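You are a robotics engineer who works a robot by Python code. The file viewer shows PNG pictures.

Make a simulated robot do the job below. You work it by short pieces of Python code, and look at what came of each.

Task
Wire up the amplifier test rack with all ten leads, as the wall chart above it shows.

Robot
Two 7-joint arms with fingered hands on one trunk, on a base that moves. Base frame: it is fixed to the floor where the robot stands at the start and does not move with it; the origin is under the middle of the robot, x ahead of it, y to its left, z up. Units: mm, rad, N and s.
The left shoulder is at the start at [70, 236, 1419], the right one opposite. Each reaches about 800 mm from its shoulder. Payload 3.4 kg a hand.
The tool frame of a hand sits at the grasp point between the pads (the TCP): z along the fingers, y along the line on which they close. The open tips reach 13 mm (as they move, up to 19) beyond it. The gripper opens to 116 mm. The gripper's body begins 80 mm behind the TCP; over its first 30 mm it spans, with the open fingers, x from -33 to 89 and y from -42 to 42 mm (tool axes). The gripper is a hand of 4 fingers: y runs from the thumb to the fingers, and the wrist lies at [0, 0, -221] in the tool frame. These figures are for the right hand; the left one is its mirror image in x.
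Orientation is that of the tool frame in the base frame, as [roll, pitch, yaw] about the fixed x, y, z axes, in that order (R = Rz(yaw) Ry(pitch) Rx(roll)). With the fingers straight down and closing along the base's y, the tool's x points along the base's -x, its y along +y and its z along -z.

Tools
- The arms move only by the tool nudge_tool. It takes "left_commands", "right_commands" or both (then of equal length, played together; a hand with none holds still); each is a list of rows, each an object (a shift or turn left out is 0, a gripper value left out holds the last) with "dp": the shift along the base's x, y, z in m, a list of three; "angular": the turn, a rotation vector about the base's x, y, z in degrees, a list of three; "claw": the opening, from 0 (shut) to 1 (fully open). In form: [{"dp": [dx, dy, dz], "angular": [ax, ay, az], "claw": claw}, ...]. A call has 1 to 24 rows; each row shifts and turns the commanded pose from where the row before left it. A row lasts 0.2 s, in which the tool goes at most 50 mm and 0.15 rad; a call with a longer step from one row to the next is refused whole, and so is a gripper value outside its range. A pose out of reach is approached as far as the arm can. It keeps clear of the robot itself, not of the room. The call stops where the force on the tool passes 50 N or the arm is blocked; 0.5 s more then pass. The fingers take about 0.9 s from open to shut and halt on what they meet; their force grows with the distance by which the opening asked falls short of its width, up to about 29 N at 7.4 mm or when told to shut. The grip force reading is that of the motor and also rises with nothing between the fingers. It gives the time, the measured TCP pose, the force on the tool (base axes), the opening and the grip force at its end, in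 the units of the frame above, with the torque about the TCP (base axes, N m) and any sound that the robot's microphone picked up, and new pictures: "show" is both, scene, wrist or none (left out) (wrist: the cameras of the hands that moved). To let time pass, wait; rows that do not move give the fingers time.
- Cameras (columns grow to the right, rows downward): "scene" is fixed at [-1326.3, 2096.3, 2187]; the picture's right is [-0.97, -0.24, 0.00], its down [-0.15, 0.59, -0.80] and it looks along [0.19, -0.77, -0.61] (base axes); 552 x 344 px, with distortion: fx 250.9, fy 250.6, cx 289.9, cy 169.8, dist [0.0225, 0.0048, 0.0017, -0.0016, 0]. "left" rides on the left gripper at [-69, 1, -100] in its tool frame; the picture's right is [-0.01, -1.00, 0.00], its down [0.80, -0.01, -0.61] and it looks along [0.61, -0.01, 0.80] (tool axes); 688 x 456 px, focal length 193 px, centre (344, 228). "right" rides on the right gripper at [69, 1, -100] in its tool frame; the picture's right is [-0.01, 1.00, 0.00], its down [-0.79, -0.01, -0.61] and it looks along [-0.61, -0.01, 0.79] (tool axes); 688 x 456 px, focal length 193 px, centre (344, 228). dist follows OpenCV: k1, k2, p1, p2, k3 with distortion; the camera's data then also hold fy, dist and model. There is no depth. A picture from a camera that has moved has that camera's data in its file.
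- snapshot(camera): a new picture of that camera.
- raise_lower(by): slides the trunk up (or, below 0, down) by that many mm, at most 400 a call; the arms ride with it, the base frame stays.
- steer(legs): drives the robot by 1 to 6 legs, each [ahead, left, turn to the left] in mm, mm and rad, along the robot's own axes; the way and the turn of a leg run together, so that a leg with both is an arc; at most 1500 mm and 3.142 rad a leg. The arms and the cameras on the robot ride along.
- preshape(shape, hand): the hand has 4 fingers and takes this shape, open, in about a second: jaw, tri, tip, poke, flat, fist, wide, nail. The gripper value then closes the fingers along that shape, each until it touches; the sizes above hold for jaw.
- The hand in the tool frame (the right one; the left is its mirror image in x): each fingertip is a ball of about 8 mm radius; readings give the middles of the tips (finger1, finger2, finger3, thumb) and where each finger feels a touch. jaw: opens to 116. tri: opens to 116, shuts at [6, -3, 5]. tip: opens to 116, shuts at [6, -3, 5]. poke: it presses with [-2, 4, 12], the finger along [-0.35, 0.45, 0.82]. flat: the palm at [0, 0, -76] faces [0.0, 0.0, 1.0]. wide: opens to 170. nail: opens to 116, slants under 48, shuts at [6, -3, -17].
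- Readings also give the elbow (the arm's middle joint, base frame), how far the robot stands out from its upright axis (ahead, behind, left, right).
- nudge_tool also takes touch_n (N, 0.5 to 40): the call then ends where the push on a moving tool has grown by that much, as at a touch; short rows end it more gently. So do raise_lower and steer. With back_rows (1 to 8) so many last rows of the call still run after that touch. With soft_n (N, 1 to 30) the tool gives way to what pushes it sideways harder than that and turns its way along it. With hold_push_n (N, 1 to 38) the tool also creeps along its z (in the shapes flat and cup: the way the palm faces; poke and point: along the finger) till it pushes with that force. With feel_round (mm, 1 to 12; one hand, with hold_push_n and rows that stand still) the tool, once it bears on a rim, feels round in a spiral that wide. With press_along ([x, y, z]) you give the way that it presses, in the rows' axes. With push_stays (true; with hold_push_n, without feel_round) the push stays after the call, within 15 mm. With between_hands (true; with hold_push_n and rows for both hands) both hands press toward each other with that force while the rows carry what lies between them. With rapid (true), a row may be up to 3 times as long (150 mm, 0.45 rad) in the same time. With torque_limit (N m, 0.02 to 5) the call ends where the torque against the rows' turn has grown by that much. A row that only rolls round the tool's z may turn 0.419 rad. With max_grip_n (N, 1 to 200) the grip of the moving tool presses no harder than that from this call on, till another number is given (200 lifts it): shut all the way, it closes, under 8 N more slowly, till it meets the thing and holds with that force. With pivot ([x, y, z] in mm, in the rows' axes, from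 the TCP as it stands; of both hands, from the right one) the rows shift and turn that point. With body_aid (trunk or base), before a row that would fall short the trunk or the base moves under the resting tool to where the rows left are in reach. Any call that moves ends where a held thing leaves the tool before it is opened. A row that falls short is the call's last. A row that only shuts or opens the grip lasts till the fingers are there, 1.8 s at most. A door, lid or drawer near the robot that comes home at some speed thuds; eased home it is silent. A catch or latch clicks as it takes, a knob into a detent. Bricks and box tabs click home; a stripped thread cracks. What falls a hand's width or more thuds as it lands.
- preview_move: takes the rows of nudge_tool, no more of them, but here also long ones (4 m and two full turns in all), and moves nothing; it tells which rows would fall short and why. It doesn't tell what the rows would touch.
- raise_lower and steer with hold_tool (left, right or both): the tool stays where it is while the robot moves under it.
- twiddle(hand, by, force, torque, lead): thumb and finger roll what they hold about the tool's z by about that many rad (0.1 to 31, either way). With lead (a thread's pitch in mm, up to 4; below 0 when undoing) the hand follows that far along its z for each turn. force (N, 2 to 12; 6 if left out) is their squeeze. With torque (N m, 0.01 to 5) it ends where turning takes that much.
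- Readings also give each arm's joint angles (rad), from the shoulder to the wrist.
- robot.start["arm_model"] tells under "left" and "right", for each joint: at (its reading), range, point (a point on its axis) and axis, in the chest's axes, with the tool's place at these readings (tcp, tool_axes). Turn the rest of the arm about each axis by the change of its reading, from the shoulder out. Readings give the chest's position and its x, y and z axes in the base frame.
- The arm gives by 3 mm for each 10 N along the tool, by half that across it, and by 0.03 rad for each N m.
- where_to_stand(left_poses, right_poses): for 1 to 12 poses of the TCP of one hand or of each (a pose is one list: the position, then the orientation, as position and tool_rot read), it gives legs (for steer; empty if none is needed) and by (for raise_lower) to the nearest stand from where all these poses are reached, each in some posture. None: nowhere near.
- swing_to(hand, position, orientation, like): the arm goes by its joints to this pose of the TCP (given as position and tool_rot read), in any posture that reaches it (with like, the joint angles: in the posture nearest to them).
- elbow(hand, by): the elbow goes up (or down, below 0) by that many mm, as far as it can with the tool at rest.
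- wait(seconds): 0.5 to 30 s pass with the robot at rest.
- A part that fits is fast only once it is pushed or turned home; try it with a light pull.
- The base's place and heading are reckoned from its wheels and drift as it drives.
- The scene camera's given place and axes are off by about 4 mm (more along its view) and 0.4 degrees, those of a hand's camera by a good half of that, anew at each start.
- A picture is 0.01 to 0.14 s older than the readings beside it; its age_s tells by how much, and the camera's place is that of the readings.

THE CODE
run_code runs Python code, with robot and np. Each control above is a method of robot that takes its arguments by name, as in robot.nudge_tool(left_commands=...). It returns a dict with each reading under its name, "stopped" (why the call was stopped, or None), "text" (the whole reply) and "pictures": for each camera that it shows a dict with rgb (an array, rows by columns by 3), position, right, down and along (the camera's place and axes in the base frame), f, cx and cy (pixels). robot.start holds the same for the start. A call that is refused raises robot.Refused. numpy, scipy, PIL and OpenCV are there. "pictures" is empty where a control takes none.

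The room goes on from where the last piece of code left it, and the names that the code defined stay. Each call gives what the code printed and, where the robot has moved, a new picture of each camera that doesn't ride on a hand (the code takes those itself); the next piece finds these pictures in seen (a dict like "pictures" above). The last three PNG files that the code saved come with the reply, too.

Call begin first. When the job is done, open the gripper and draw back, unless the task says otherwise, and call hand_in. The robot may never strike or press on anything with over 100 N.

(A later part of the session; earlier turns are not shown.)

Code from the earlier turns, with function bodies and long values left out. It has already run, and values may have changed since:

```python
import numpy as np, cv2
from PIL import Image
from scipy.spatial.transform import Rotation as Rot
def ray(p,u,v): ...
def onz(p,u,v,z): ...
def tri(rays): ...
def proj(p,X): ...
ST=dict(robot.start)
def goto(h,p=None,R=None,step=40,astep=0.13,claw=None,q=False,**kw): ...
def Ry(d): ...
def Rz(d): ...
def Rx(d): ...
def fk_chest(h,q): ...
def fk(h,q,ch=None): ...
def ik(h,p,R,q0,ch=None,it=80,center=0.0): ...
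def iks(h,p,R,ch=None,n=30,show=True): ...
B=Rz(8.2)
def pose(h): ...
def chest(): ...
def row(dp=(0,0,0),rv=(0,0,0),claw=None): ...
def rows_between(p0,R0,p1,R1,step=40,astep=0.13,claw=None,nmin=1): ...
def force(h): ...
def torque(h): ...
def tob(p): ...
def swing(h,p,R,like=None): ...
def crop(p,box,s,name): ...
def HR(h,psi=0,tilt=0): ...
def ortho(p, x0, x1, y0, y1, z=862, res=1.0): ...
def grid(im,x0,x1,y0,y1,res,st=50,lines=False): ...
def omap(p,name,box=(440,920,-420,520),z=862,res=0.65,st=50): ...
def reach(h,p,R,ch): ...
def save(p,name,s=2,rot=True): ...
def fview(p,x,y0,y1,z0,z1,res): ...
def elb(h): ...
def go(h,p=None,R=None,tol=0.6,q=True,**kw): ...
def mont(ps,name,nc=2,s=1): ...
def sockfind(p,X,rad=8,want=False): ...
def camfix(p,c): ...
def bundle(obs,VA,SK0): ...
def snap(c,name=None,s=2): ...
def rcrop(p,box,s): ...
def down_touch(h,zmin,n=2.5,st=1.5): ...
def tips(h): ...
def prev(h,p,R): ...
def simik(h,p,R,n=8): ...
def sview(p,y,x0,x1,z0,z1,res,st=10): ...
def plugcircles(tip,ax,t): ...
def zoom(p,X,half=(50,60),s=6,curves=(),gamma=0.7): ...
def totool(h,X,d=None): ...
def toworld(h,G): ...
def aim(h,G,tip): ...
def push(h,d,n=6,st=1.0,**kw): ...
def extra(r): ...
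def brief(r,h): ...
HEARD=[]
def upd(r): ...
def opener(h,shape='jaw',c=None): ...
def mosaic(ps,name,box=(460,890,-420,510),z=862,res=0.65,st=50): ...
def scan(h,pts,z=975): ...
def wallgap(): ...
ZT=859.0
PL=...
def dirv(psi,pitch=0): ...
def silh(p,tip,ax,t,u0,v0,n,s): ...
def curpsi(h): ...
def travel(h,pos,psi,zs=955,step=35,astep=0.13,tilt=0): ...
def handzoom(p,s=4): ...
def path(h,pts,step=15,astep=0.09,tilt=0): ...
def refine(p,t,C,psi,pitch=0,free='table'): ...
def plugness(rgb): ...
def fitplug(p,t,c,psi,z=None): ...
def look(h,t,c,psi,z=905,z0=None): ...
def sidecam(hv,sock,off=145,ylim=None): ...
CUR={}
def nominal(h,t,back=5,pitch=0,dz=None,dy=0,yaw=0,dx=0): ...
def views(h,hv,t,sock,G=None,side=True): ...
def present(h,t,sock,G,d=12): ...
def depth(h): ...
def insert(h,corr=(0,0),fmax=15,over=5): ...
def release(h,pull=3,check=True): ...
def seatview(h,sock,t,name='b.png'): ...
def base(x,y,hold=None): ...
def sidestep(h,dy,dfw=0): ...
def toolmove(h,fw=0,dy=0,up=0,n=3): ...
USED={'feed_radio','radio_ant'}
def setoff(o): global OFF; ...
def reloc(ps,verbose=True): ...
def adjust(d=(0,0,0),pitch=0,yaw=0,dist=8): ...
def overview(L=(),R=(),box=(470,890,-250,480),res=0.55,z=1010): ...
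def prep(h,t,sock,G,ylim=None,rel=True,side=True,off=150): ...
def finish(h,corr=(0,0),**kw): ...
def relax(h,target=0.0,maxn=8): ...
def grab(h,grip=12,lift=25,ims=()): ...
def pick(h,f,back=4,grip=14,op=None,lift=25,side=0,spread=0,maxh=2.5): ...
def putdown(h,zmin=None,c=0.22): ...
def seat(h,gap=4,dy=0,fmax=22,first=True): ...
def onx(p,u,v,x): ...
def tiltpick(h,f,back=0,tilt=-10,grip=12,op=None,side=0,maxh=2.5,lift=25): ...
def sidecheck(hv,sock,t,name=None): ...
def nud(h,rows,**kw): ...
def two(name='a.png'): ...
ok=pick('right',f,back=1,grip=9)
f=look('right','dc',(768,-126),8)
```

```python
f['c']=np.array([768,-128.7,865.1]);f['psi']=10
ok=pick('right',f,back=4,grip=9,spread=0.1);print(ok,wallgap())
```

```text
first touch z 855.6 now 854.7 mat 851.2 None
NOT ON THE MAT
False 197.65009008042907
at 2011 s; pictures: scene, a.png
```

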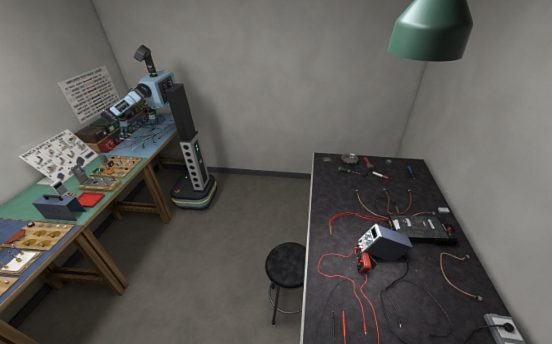

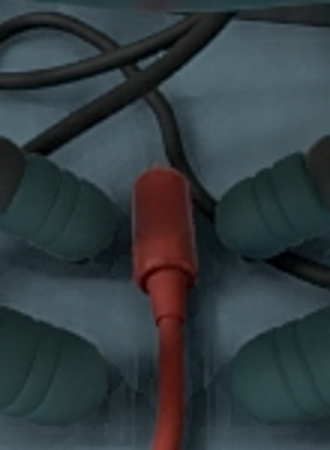

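```python
h='right'
nud(h,[row([0,0,2.5])]*2);toolmove(h,fw=-15,n=3)
r=nud(h,[row([0,0,-1.5])]*8,touch_n=2.5);r=nud(h,[row()]*3,hold_push_n=2.5);print(pose(h)[0]);tips(h)
d=dirv(10)*2.5
r=nud(h,[row(d)]*6+[row()]*3,hold_push_n=2.5);brief(r,h);tips(h)
p1=snap(h);mont([handzoom(p1,4)],'a.png',1)
```

```text
[ 731.16 -133.35  852.5 ]
   tips [[18.9, 18.3, -16.8], [-18.9, 18.2, -15.9], [-18.9, -18.2, -16.8], [18.6, -17.7, -16.5]] touch [[20.5, 15.6, -7.7], None, [-14.5, -16.0, -8.2], [21.0, -16.1, -8.0]]
right t 2017.5  p [ 746.1 -131.2  851.6] z [ 0.01  0.   -1.  ] y [-0.18  0.98  0.  ] F [-0.1  0.3  3.6] w 19.9 g 0.0
   tips [[18.9, 18.3, -16.8], [-18.9, 18.2, -15.9], [-18.9, -18.2, -16.8], [18.6, -17.7, -16.5]] touch [[20.9, 15.5, -8.3], None, None, [21.2, -16.8, -8.2]]
at 2017 s; pictures: scene, a.png
```

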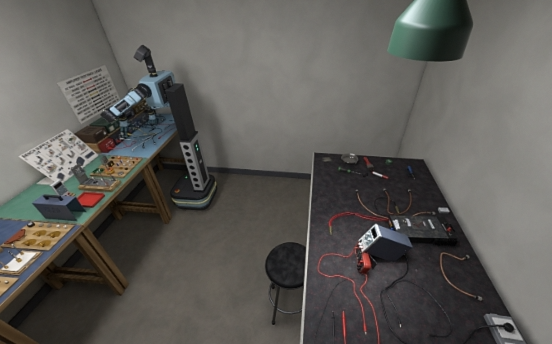

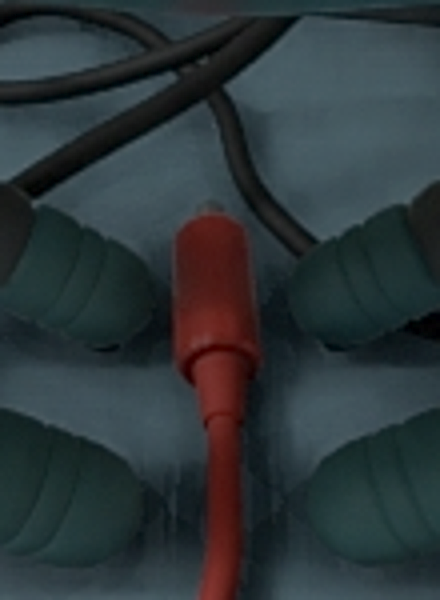

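```python
ok=grab(h,9,25,[p1]);print(ok)
```

```text
right t 2020.2  p [ 745.1 -131.3  876.4] z [ 0.01  0.01 -1.  ] y [-0.18  0.98  0.  ] F [-0.4  0.3  0.3] w 0.6 g 9.3
   tips [[19.4, 6.6, -16.8], [-17.9, 11.8, -18.1], [-19.0, -11.9, -19.0], [18.6, -6.1, -17.5]] touch [None, [-19.0, 6.0, -17.1], [-19.4, -5.9, -16.7], None]
True
at 2020 s; pictures: scene, a.png
```

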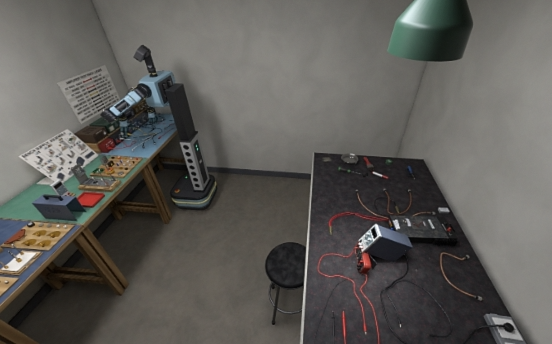

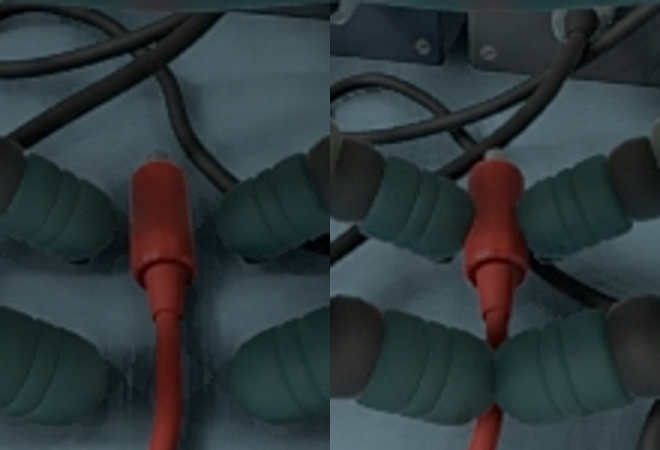

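```python
path('right',[(745,-115,925,5),(770,93,925,0),(785,93,902,0)],step=18);tips('right')
prep('right','dc','amp_dc',nominal('right','dc',back=3,dz=-15.5,pitch=-3));tips('right')
```

```text
right t 2025.8  p [787.3  93.2 901.1] z [-0.   -0.01 -1.  ] y [-0.    1.   -0.01] F [-0.4  0.3 -0.2] w 0.7 g 8.6
   tips [[19.4, 6.6, -16.8], [-19.0, 10.7, -18.1], [-19.0, -11.9, -19.0], [18.6, -6.1, -17.5]] touch [None, [-18.3, 5.6, -17.5], [-19.3, -5.7, -16.1], None]
left t 2032.4  p [791.4 243.5 927.9] z [ 0.09 -0.64 -0.77] y [-0.99 -0.14  0.  ] F [-0.1  0.8 -0.6] w 115.2 g 0.1
   q [0.806, 0.735, -1.525, 1.395, 1.819, -0.581, -2.772] elbow [ 572.  545. 1268.]
reloc 1 ['amp_dc'] off [-1.5 -5.1 -5.1] rms px 0.02
right t 2033.8  p [819.7  92.4 880.3] z [ 0.05  0.   -1.  ] y [0. 1. 0.] F [ 0.4 -0.2 -0.1] w 0.7 g 9.0
tip-socket [-11.7  -0.3   0.8] axis [ 1. -0.  0.]
   tips [[19.4, 6.6, -16.8], [-19.0, 10.7, -18.1], [-19.1, -10.8, -17.5], [18.6, -6.1, -17.5]] touch [None, [-18.7, 5.6, -16.3], [-18.9, -5.9, -16.2], None]
at 2034 s; pictures: scene, a.png
```

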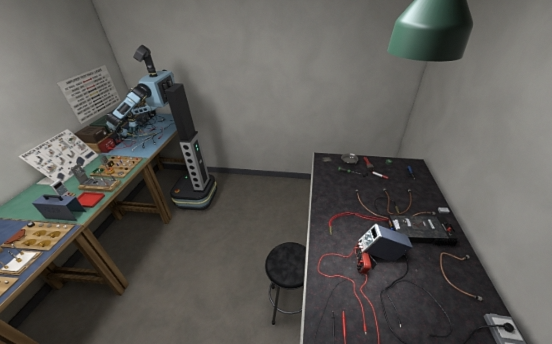

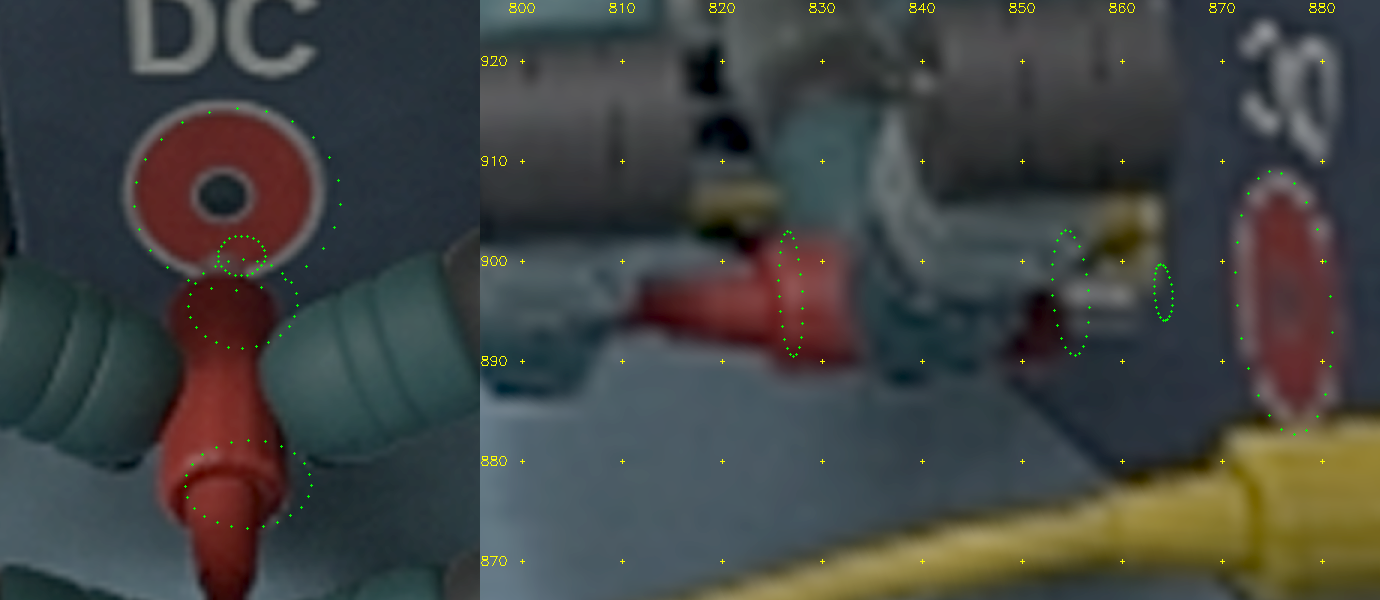

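```python
tip,ax=toworld('right',CUR['G']);CUR['G']=totool('right',tip+[-2.5,0,-1.5],ax)
r=nud('right',[row([2.4,0,0.16])]*5+[row([1,0,0])]*4+[row()]*2,touch_n=4);brief(r,'right');print(depth('right'));tips('right')
views('right','left','dc','amp_dc')
```

```text
right t 2036.2  p [835.6  93.3 880.6] z [ 0.06  0.   -1.  ] y [0. 1. 0.] F [-1.9 -0.3  0. ] w 0.7 g 8.5
[ 1.74  0.52 -0.37]
   tips [[19.4, 6.6, -16.8], [-19.0, 10.7, -18.1], [-19.1, -10.8, -17.5], [18.6, -6.1, -17.5]] touch [None, [-19.4, 6.1, -16.2], [-17.9, -6.2, -16.1], None]
tip-socket [ 1.7  0.5 -0.4] axis [ 1. -0.  0.]
at 2036 s; pictures: scene, a.png
```

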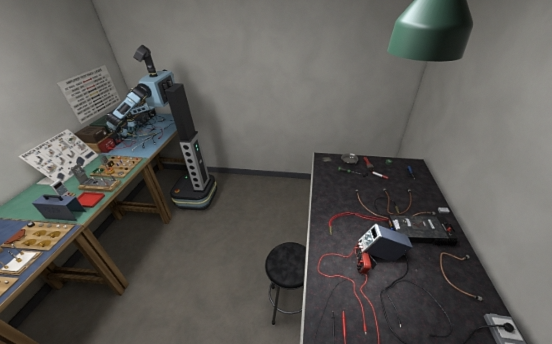

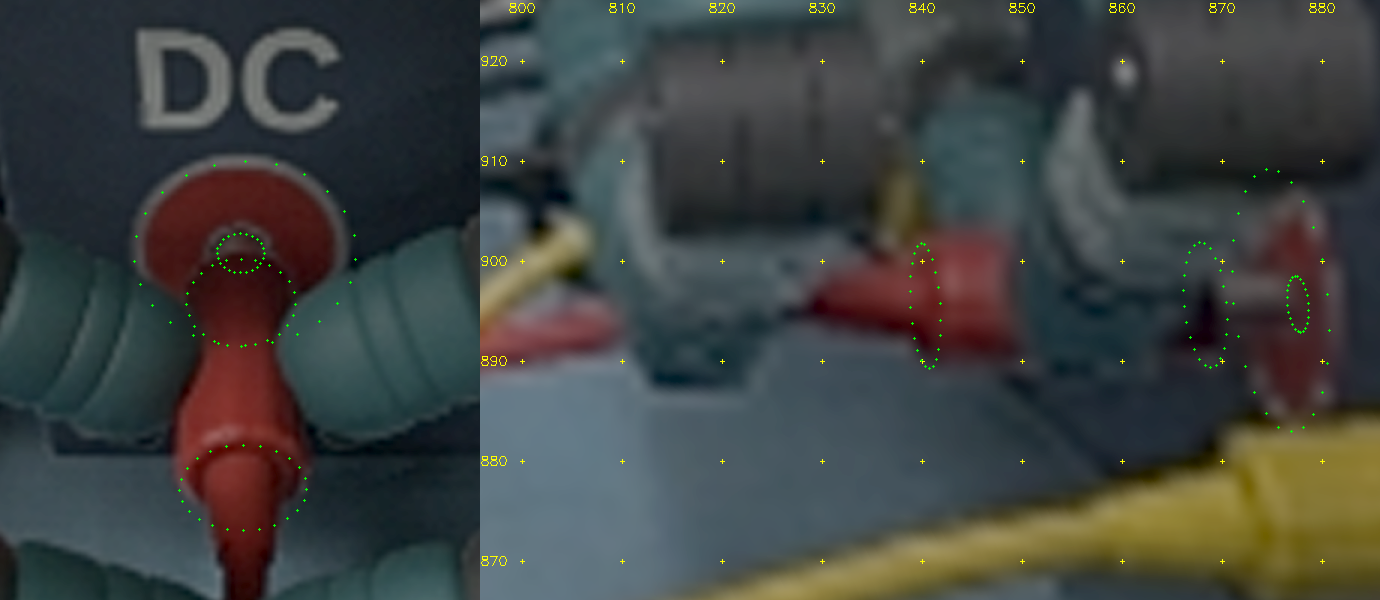

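```python
def pushon(h,grip=12,fmax=16,over=5):
    m=PL[CUR['t']];n0=len(HEARD);nud(h,[row([0.5,0,0],claw=0.0)],max_grip_n=grip);ok=False
    for i in range(12):
        F=force(h);lat=np.where(np.abs(F)>1.2,np.clip(F*0.15,-0.5,0.5),0)
        r=nud(h,[row([1,lat[1],lat[2]]),row([1,0,0]),row(),row(),row()])
        print('  d',depth(h).round(1),'F',force(h).round(1),'g',ST[h+'_grip_force'],r['stopped'] or '')
        if len(HEARD)>n0:
            r=nud(h,[row([1,0,0]),row(),row(),row()]);print('  d',depth(h).round(1),'F',force(h).round(1));ok=True;break
        if r['stopped'] or force(h)[0]<-fmax or depth(h)[0]>m['pl']+over: break
    print('SNAP' if ok else 'no snap')
    if ok: release(h);USED.add(CUR['sock'])
    else: views(h,'left' if h=='right' else 'right',CUR['t'],CUR['sock'])
    return ok
pushon('right')
```

```text
d [ 2.7 -0.8  0.3] F [-3.8 -0.5 -0.2] g 11.6 
  d [ 4.4 -0.1  0.6] F [-6.1 -0.4 -0.4] g 11.9 
  d [4.  0.8 1.2] F [-8.9 -0.   0.5] g 12.4 
  d [ 7.6  0.5 -0.7] F [-11.    0.2  -1.1] g 11.9 
   >>> heard snap at 2042.1
  d [ 9.  -0.8 -1.2] F [-8.6 -1.5  0.6] g 12.0 
  d [10.1 -1.1  1.7] F [-8.3 -0.3  0.9]
SNAP
   pull 3.7
   pull moved -0.4
at 2052 s; pictures: scene, b.png
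```

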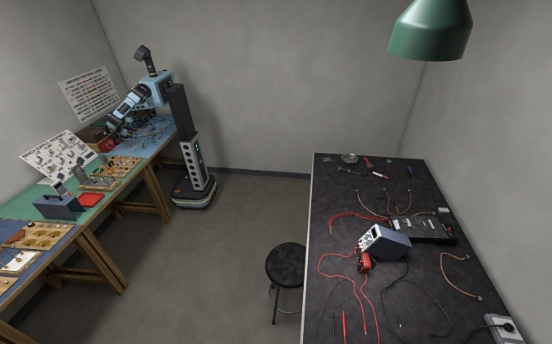

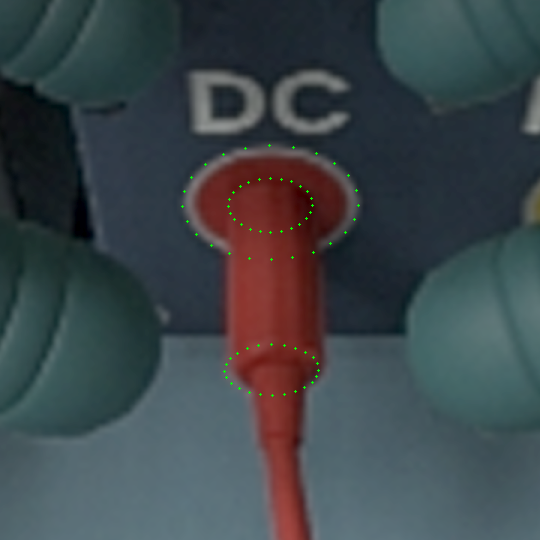

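```python
goto('right',[760,40,1010],HR('right',0),step=25)
Image.fromarray(np.hstack([sidecheck('left','amp_dc','dc'),sidecheck('left','radio_key','rca')])[:,:1490]).save('b.png')
travel('right',[700,-150,1010],0,zs=1010)
goto('left',[750,260,1010],HR('left',-40,20))
upd(robot.preshape(shape='nail',hand='left'))
base(290,130,hold='both')
M=overview(R=[(700,-100),(620,-60)],L=[(730,230),(620,200)],box=(460,890,-300,500),res=0.6)
```

```text
right t 2053.6  p [ 759.9   40.3 1010.4] z [ 0.01  0.   -1.  ] y [0. 1. 0.] F [ 1.  -0.8 -0.3] w 20.5 g 0.1
left t 2058.0  p [ 750.7  260.7 1012.4] z [ 0.26 -0.22 -0.94] y [-0.64 -0.77  0.  ] F [ 0.5 -0.5  0.3] w 115.2 g 0.1
base [292.7 129.7   0. ] None L [ 751.  261. 1011.] R [ 700. -150. 1012.]
at 2070 s; pictures: scene, b.png, a.png
```

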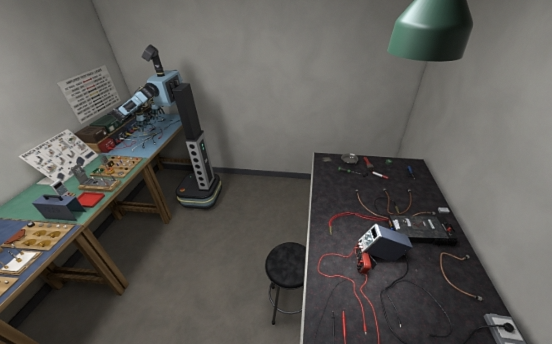

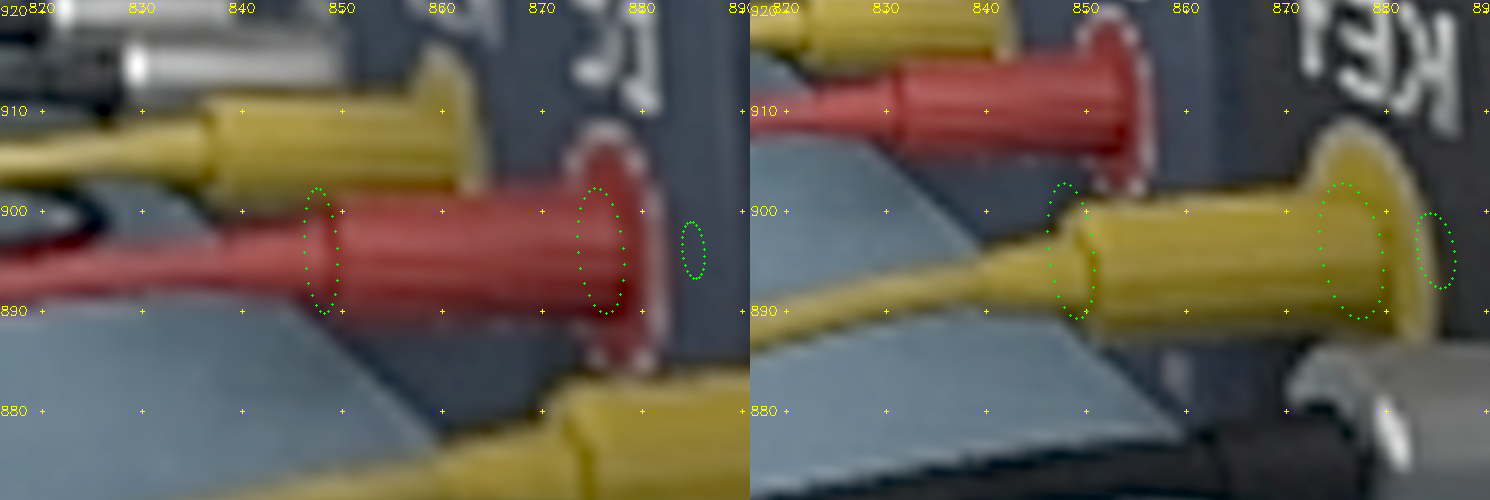

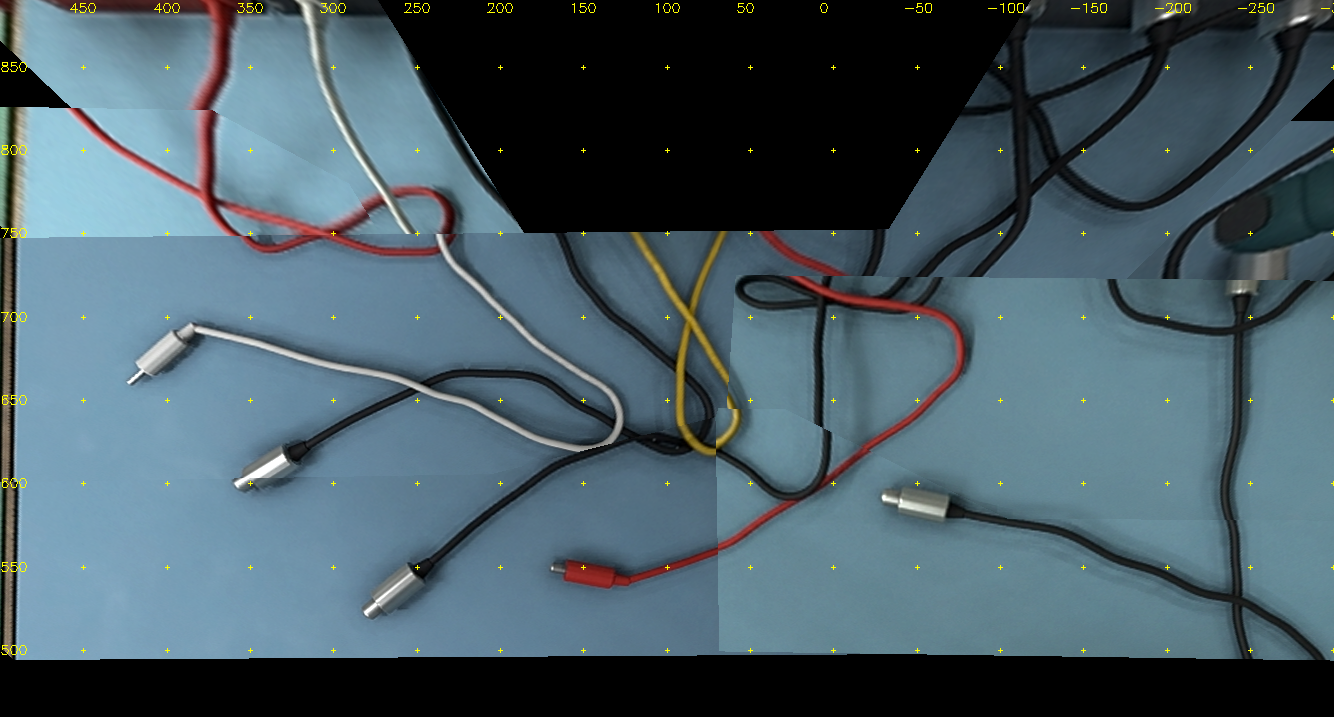

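```python
travel('right',[680,-200,1010],0,zs=1010)
h='left';travel(h,[560,150,960],80,zs=960)
print(prev(h,[543,124,850],HR(h,80)))
f=look(h,'dc',(547,146),80)
Image.fromarray(np.hstack([f['im'],cv2.resize(np.ascontiguousarray(f['p']['rgb'][::-1,::-1]),(664,440))])).save('a.png')
```

```text
every row is in reach
True
  coarse [547.87 150.85 865.1 ] 82.0
plug [546.42 147.78 865.1 ] 80.1 score 0.57
at 2075 s; pictures: scene, a.png
```

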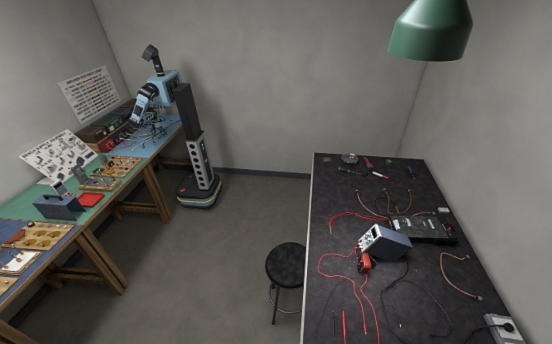

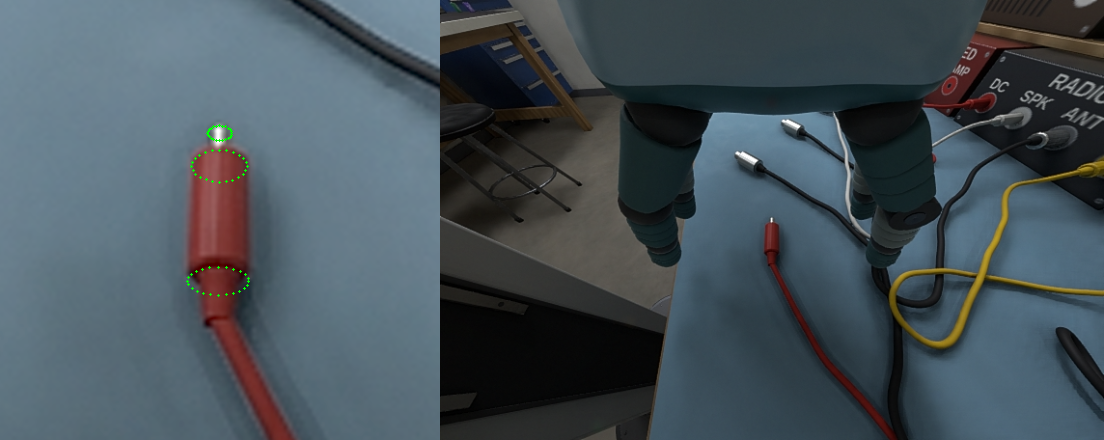

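```python
ok=pick('left',f,back=2.5,grip=9);print(ok)
if ok:
    path('left',[(548,135,935,80),(640,270,965,45),(735,365,940,0)],step=18);tips('left')
    p=snap('left');Image.fromarray(np.hstack([handzoom(p,4),cv2.resize(np.ascontiguousarray(p['rgb'][::-1,::-1]),(905,600))])).save('b.png')
```

```text
first touch z 852.0 now 852.0 mat 851.2 [[-21.3, 15.6, -7.2], None, None, [-19.7, -14.5, -8.1]]
left t 2086.3  p [542.9 126.8 876.2] z [ 0.  0. -1.] y [ 0.98 -0.18  0.  ] F [0.5 0.2 0.2] w 0.1 g 9.0
   tips [[-19.5, 8.6, -17.9], [18.9, 12.3, -18.4], [18.9, -11.7, -18.5], [-19.2, -5.7, -18.1]] touch [None, [17.9, 6.2, -18.3], [18.3, -5.6, -18.3], None]
True
left t 2091.5  p [734.5 367.6 937.4] z [-0.  0. -1.] y [ 0. -1. -0.] F [ 0.4  0.  -0.8] w 0.1 g 9.2
   tips [[-19.4, 9.1, -17.2], [18.9, 12.3, -18.4], [19.0, -11.7, -18.3], [-19.2, -5.7, -18.1]] touch [None, [17.8, 6.4, -17.0], [19.2, -6.1, -18.3], None]
at 2092 s; pictures: scene, a.png, b.png
```

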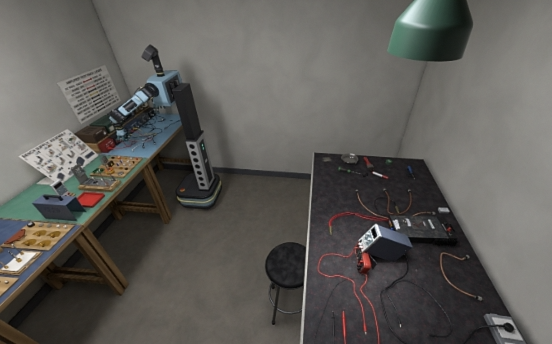

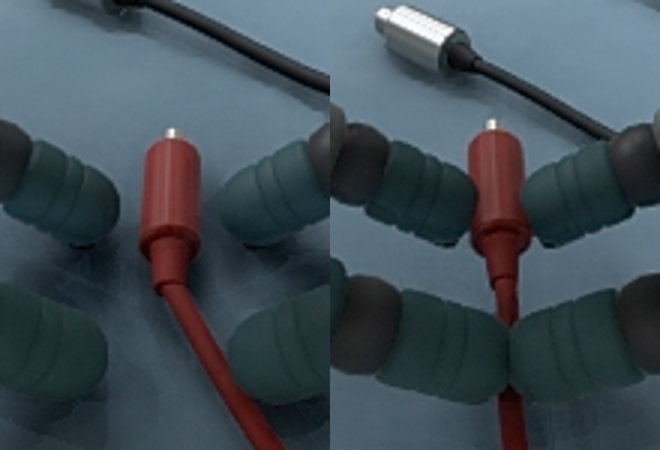

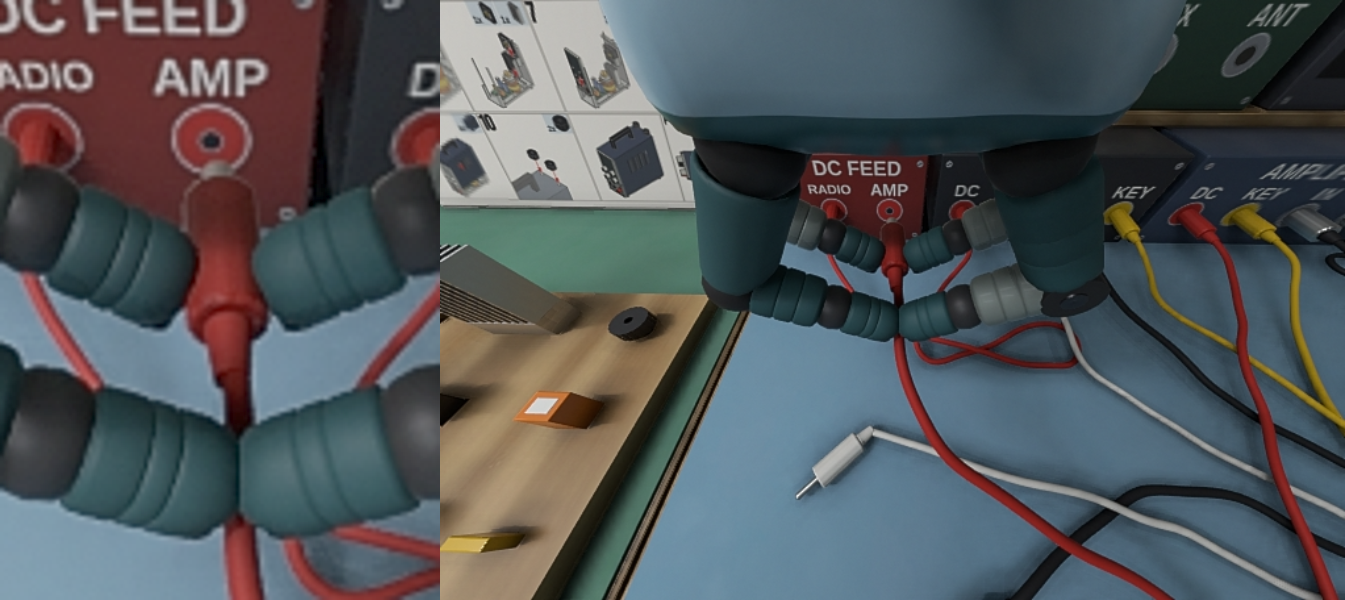

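```python
go('right',[700,-100,1010],HR('right',0),tol=5)
base(348,180,hold='both')
path('left',[(785,372,902,0)],step=18);tips('left')
prep('left','dc','feed_amp',nominal('left','dc',back=3.5,dz=-16.5,yaw=1.5),ylim=190);tips('left')
```

```text
base [342.8 174.3   0. ] None L [734. 366. 938.] R [ 701. -100. 1012.]
left t 2097.3  p [785.1 372.6 901.6] z [-0.  0. -1.] y [ 0. -1. -0.] F [0.2 0.6 0.3] w 0.1 g 8.9
   tips [[-19.6, 7.8, -17.7], [18.9, 12.3, -18.4], [19.0, -11.7, -18.3], [-19.2, -5.7, -18.1]] touch [None, [18.2, 6.2, -16.6], [19.2, -5.5, -17.8], None]
right t 2105.9  p [792.3 190.5 931.6] z [ 0.09  0.64 -0.76] y [-0.99  0.13 -0.  ] F [-0.  -0.2  0.1] w 116.2 g 0.0
   q [0.265, 0.201, -0.618, 1.337, 0.934, -1.052, -2.672] elbow [ 509.  -97. 1162.]
reloc 2 ['feed_amp', 'swr_tx'] off [-2.  -4.6 -6.3] rms px 1.68
left t 2108.1  p [820.  373.2 879.8] z [-0.  0. -1.] y [-0.03 -1.   -0.  ] F [-0.4 -0.9 -0.6] w 0.1 g 9.2
tip-socket [-12.4  -0.4   0.1] axis [ 1.   -0.01 -0.  ]
   tips [[-19.6, 7.8, -17.7], [18.9, 12.3, -18.4], [19.0, -11.7, -18.3], [-19.2, -5.7, -18.1]] touch [None, [18.4, 5.6, -17.6], [18.8, -5.7, -17.7], None]
at 2108 s; pictures: scene, a.png
```

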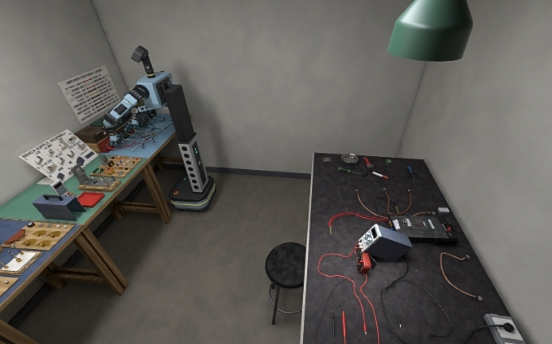

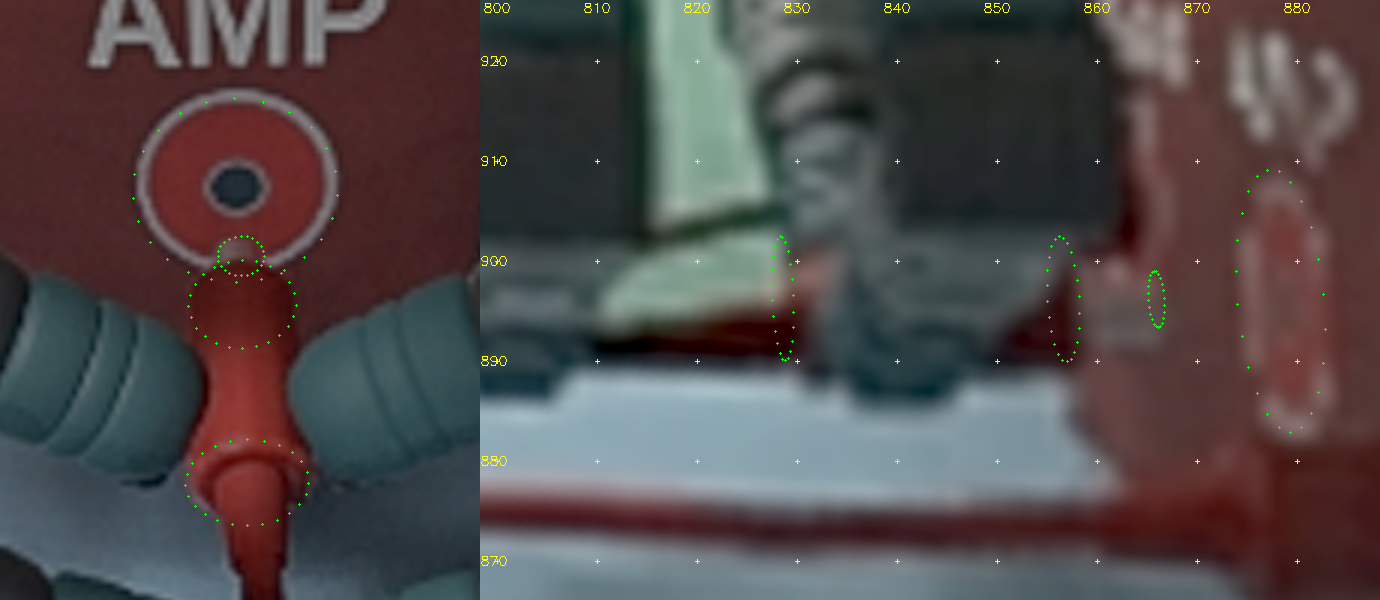

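```python
r=nud('left',[row([2.1,0.1,0.16])]*5+[row([1,0,0])]*4+[row()]*2,touch_n=4);brief(r,'left');print(depth('left'));tips('left')
views('left','right','dc','feed_amp')
if force('left')[0]>-3.5: pushon('left')
```

```text
left t 2110.4  p [836.  372.  879.8] z [-0.  0. -1.] y [-0.03 -1.   -0.  ] F [-1.8 -0.5  0.1] w 0.1 g 9.1
[ 3.57 -1.61  0.11]
   tips [[-19.6, 7.8, -17.7], [18.9, 12.3, -18.4], [19.0, -11.7, -18.3], [-19.2, -5.7, -18.1]] touch [None, [18.7, 5.7, -17.7], [19.5, -6.0, -17.6], None]
tip-socket [ 3.6 -1.6  0.1] axis [ 1.   -0.01 -0.  ]
  d [4.2 0.2 0.4] F [-5.6 -0.5  0. ] g 12.5 
  d [5.7 0.7 1.2] F [-7.3 -0.5  0.1] g 12.2 
  d [ 7.9 -0.6  0.1] F [-9.8  0.1  1.2] g 12.1 
  d [ 8.1 -0.5  1. ] F [-12.4  -1.5   1.5] g 11.9 
   >>> heard snap at 2116.6
  d [11.9 -1.   1. ] F [-9.4  0.1  0.7] g 11.4 
  d [11.8  0.3  2.7] F [-12.   -0.2   0.2]
SNAP
   pull 3.6
   pull moved -0.4
at 2125 s; pictures: scene, a.png, b.png
```

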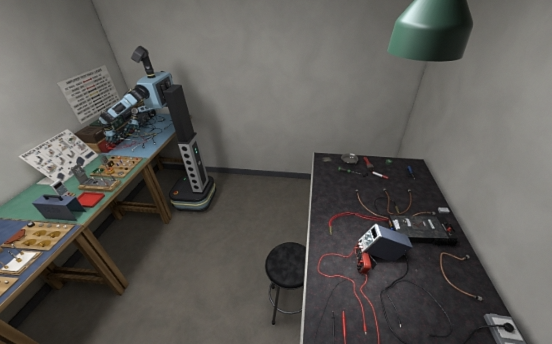

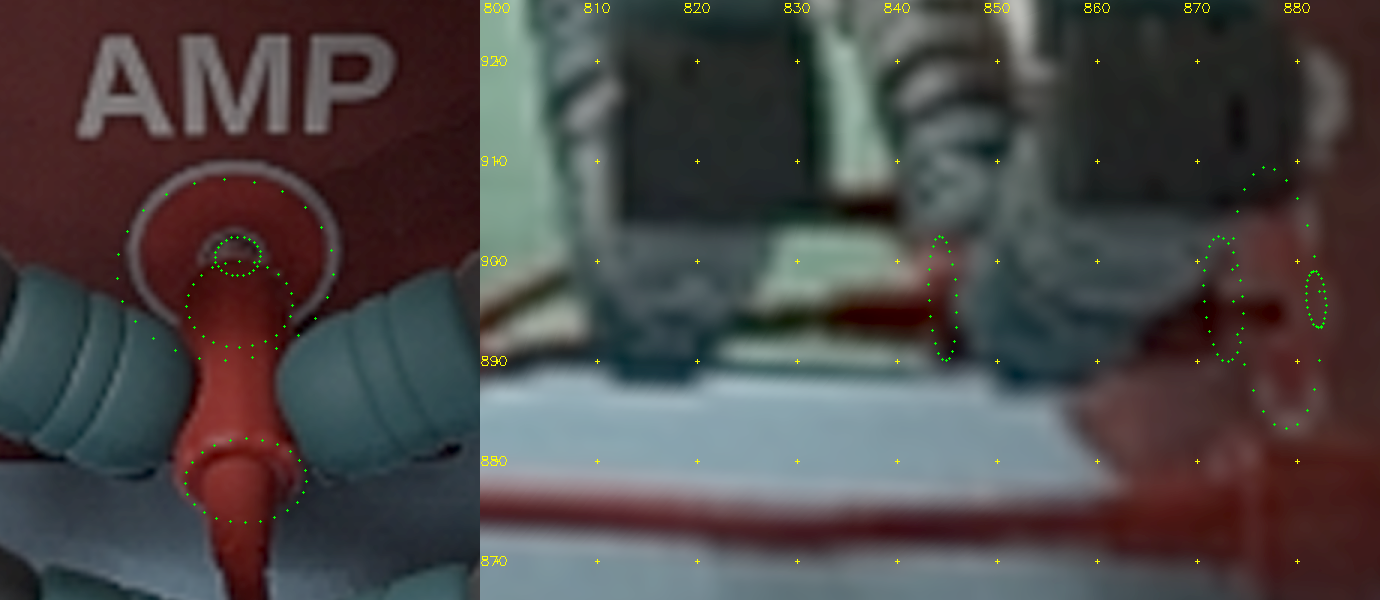

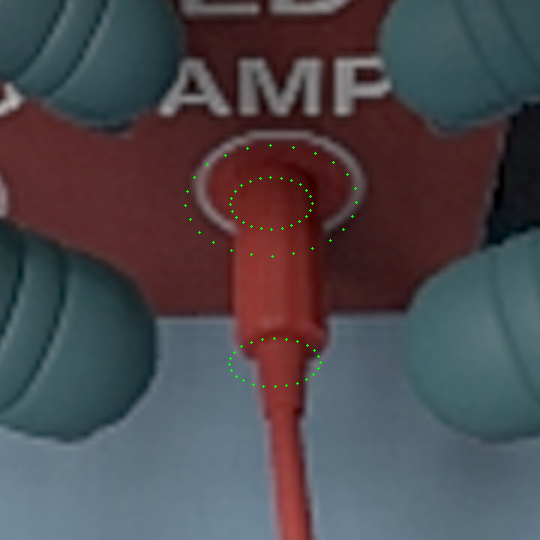

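```python
sidecheck('right','feed_amp','dc','b.png')
goto('right',[750,110,1000],HR('right',40,20));travel('right',[720,-100,1010],0,zs=1000)
M=overview(R=[(760,-40)],L=[(790,340),(680,330),(680,170),(780,170)],box=(500,890,-120,500),res=0.48)
```

```text
right t 2128.3  p [749.8 109.8 999.6] z [ 0.26  0.22 -0.94] y [-0.64  0.77  0.  ] F [ 0.1  0.5 -0.6] w 116.2 g 0.0
at 2141 s; pictures: scene, b.png, a.png
```

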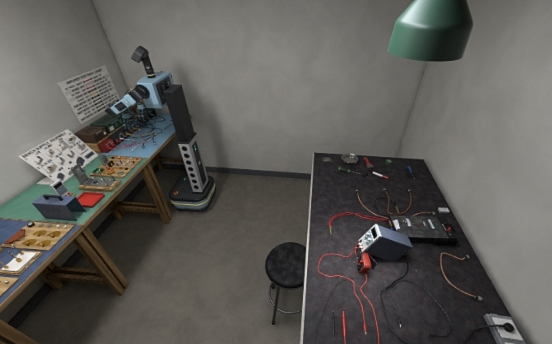

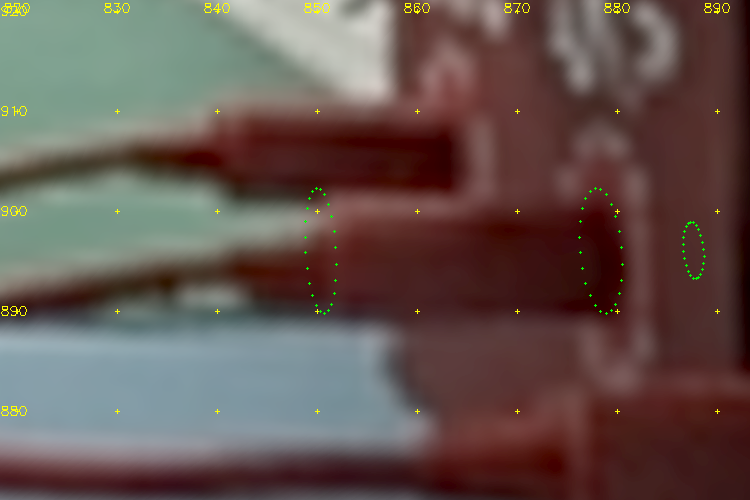

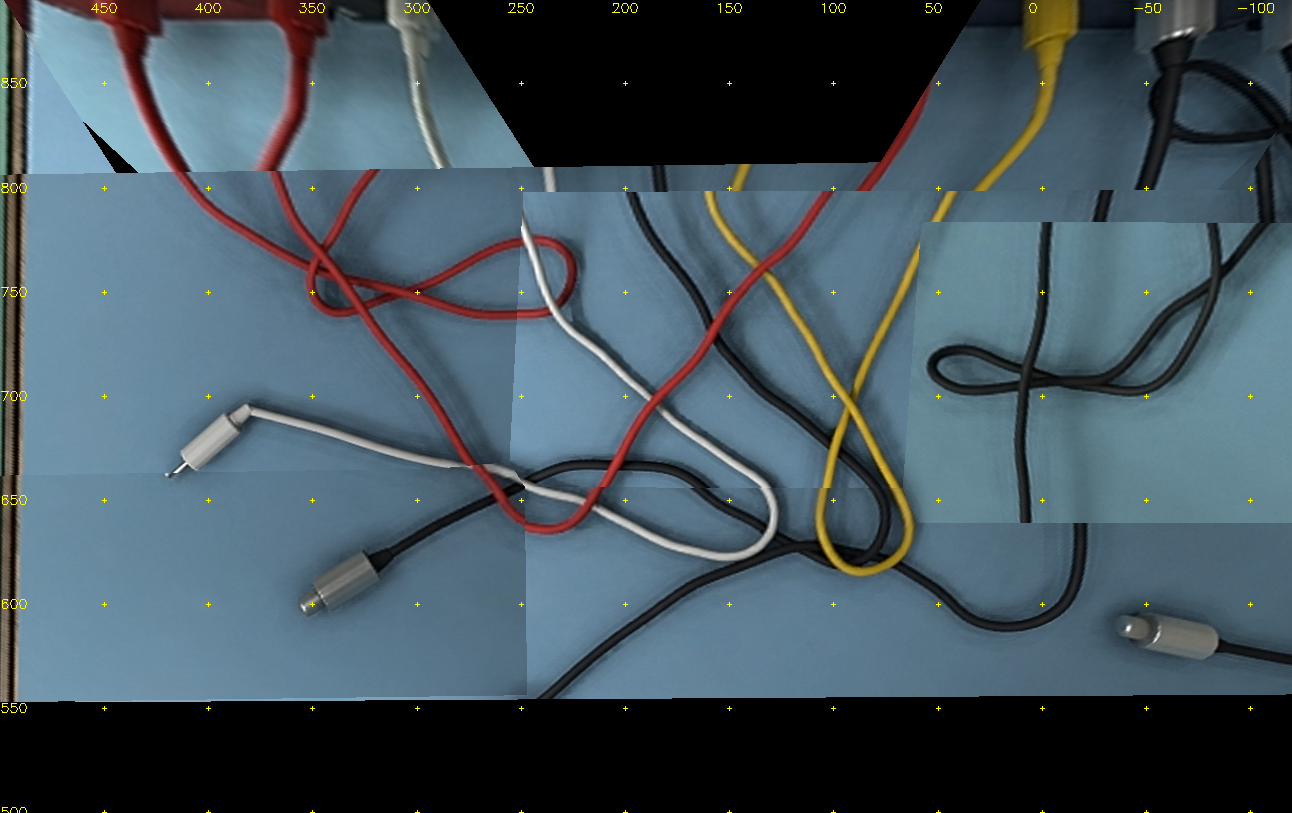

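```python
h='left'
f=look(h,'jack',(678,398),135)
Image.fromarray(np.hstack([f['im'],cv2.resize(np.ascontiguousarray(f['p']['rgb'][::-1,::-1]),(664,440))])).save('a.png')
```

```text
coarse [679.86 397.52 865.  ] 131.5
plug [679.82 397.37 865.  ] 131.1 score 0.55
at 2147 s; pictures: scene, a.png
```

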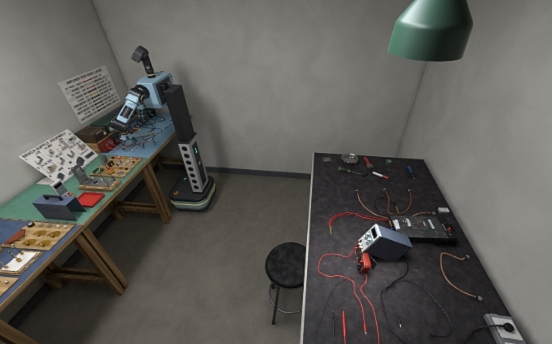

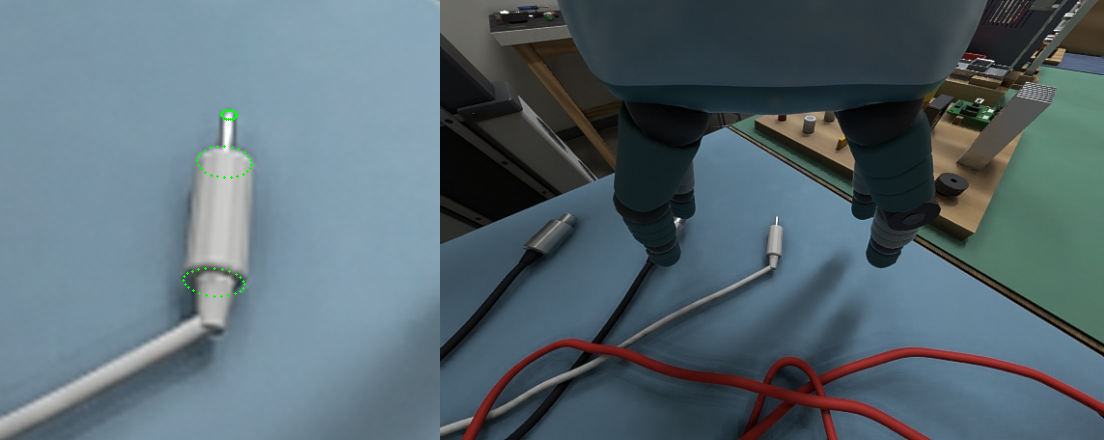

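```python
ok=pick('left',f,back=4,grip=9);print(ok)
if ok:
    path('left',[(640,370,885,110),(590,330,890,75),(620,330,960,40),(740,330,995,0),(845,330,995,0)],step=16);tips('left')
    p=snap('left');Image.fromarray(np.hstack([handzoom(p,4),cv2.resize(np.ascontiguousarray(p['rgb'][::-1,::-1]),(905,600))])).save('b.png')
```

```text
first touch z 851.5 now 851.0 mat 851.2 [[-19.5, 17.0, -7.7], None, None, [-22.5, -16.4, -7.8]]
left t 2158.3  p [695.7 379.7 874.8] z [-0.  0. -1.] y [ 0.75  0.66 -0.  ] F [0.1 0.8 0.1] w 0.1 g 8.7
   tips [[-18.3, 6.5, -17.9], [19.0, 11.0, -17.9], [19.9, -11.0, -18.2], [-18.8, -5.0, -17.6]] touch [None, [19.4, 6.3, -16.2], [19.2, -5.4, -17.1], None]
True
   >>> heard thud at 2163.6
left t 2166.1  p [843.7 328.9 994.5] z [ 0.   -0.01 -1.  ] y [-0.01 -1.    0.01] F [-0.3  0.3 -0.7] w 0.1 g 9.3
   tips [[-18.5, 6.3, -17.3], [18.9, 7.1, -20.2], [18.8, -5.7, -20.8], [-18.9, -3.9, -17.5]] touch None
at 2166 s; pictures: scene, a.png, b.png
```

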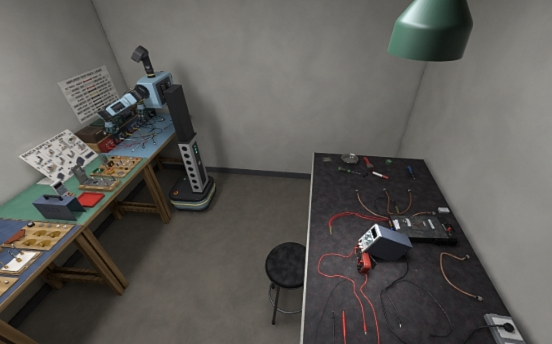

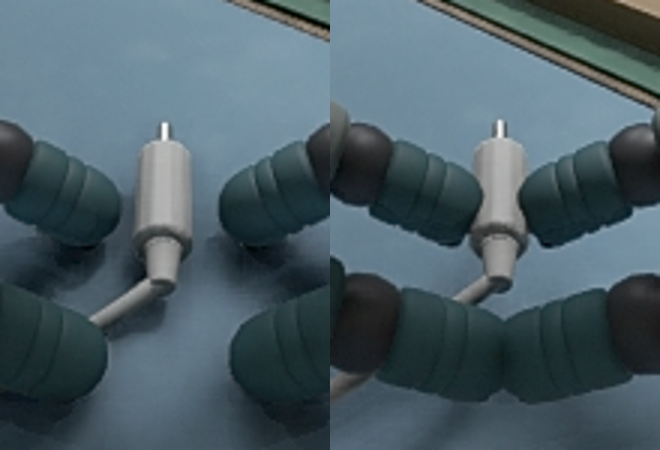

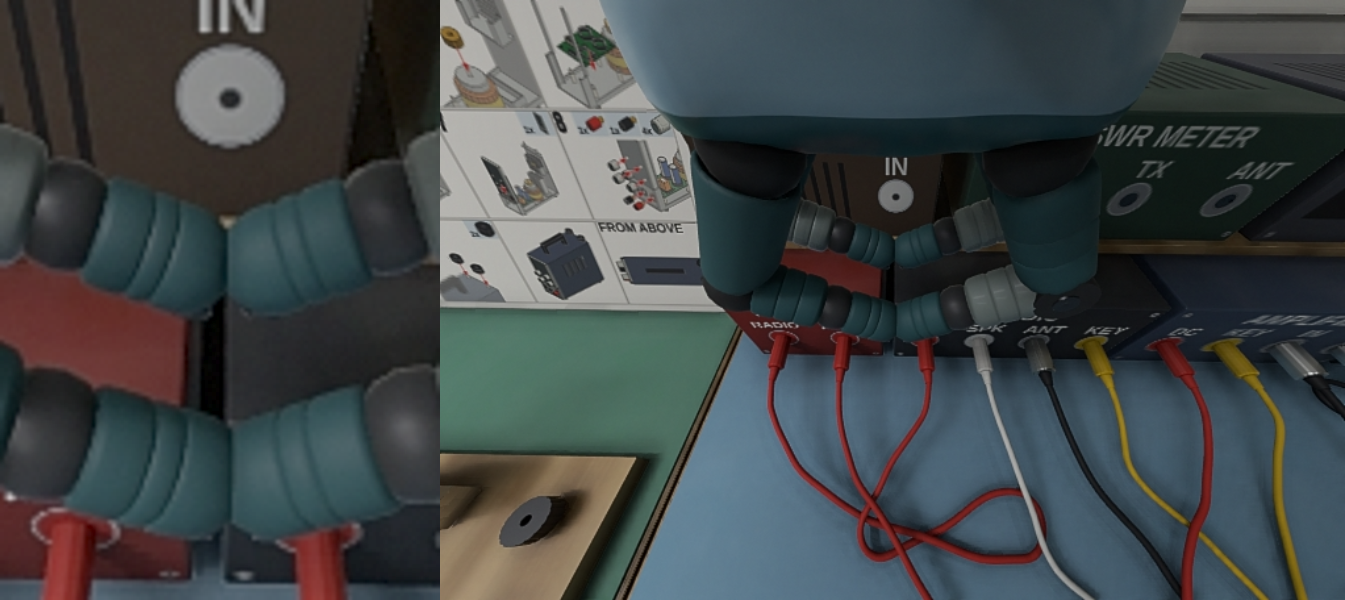

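```python
goto(h,[790,330,1010],HR(h,0),step=25)
M=overview(L=[(740,340),(640,340),(640,190)],box=(470,800,50,500),res=0.38)
```

```text
left t 2167.4  p [ 790.   330.8 1010.2] z [ 0. -0. -1.] y [ 0. -1.  0.] F [0.  0.  0.4] w 0.1 g 8.6
at 2173 s; pictures: scene, a.png
```

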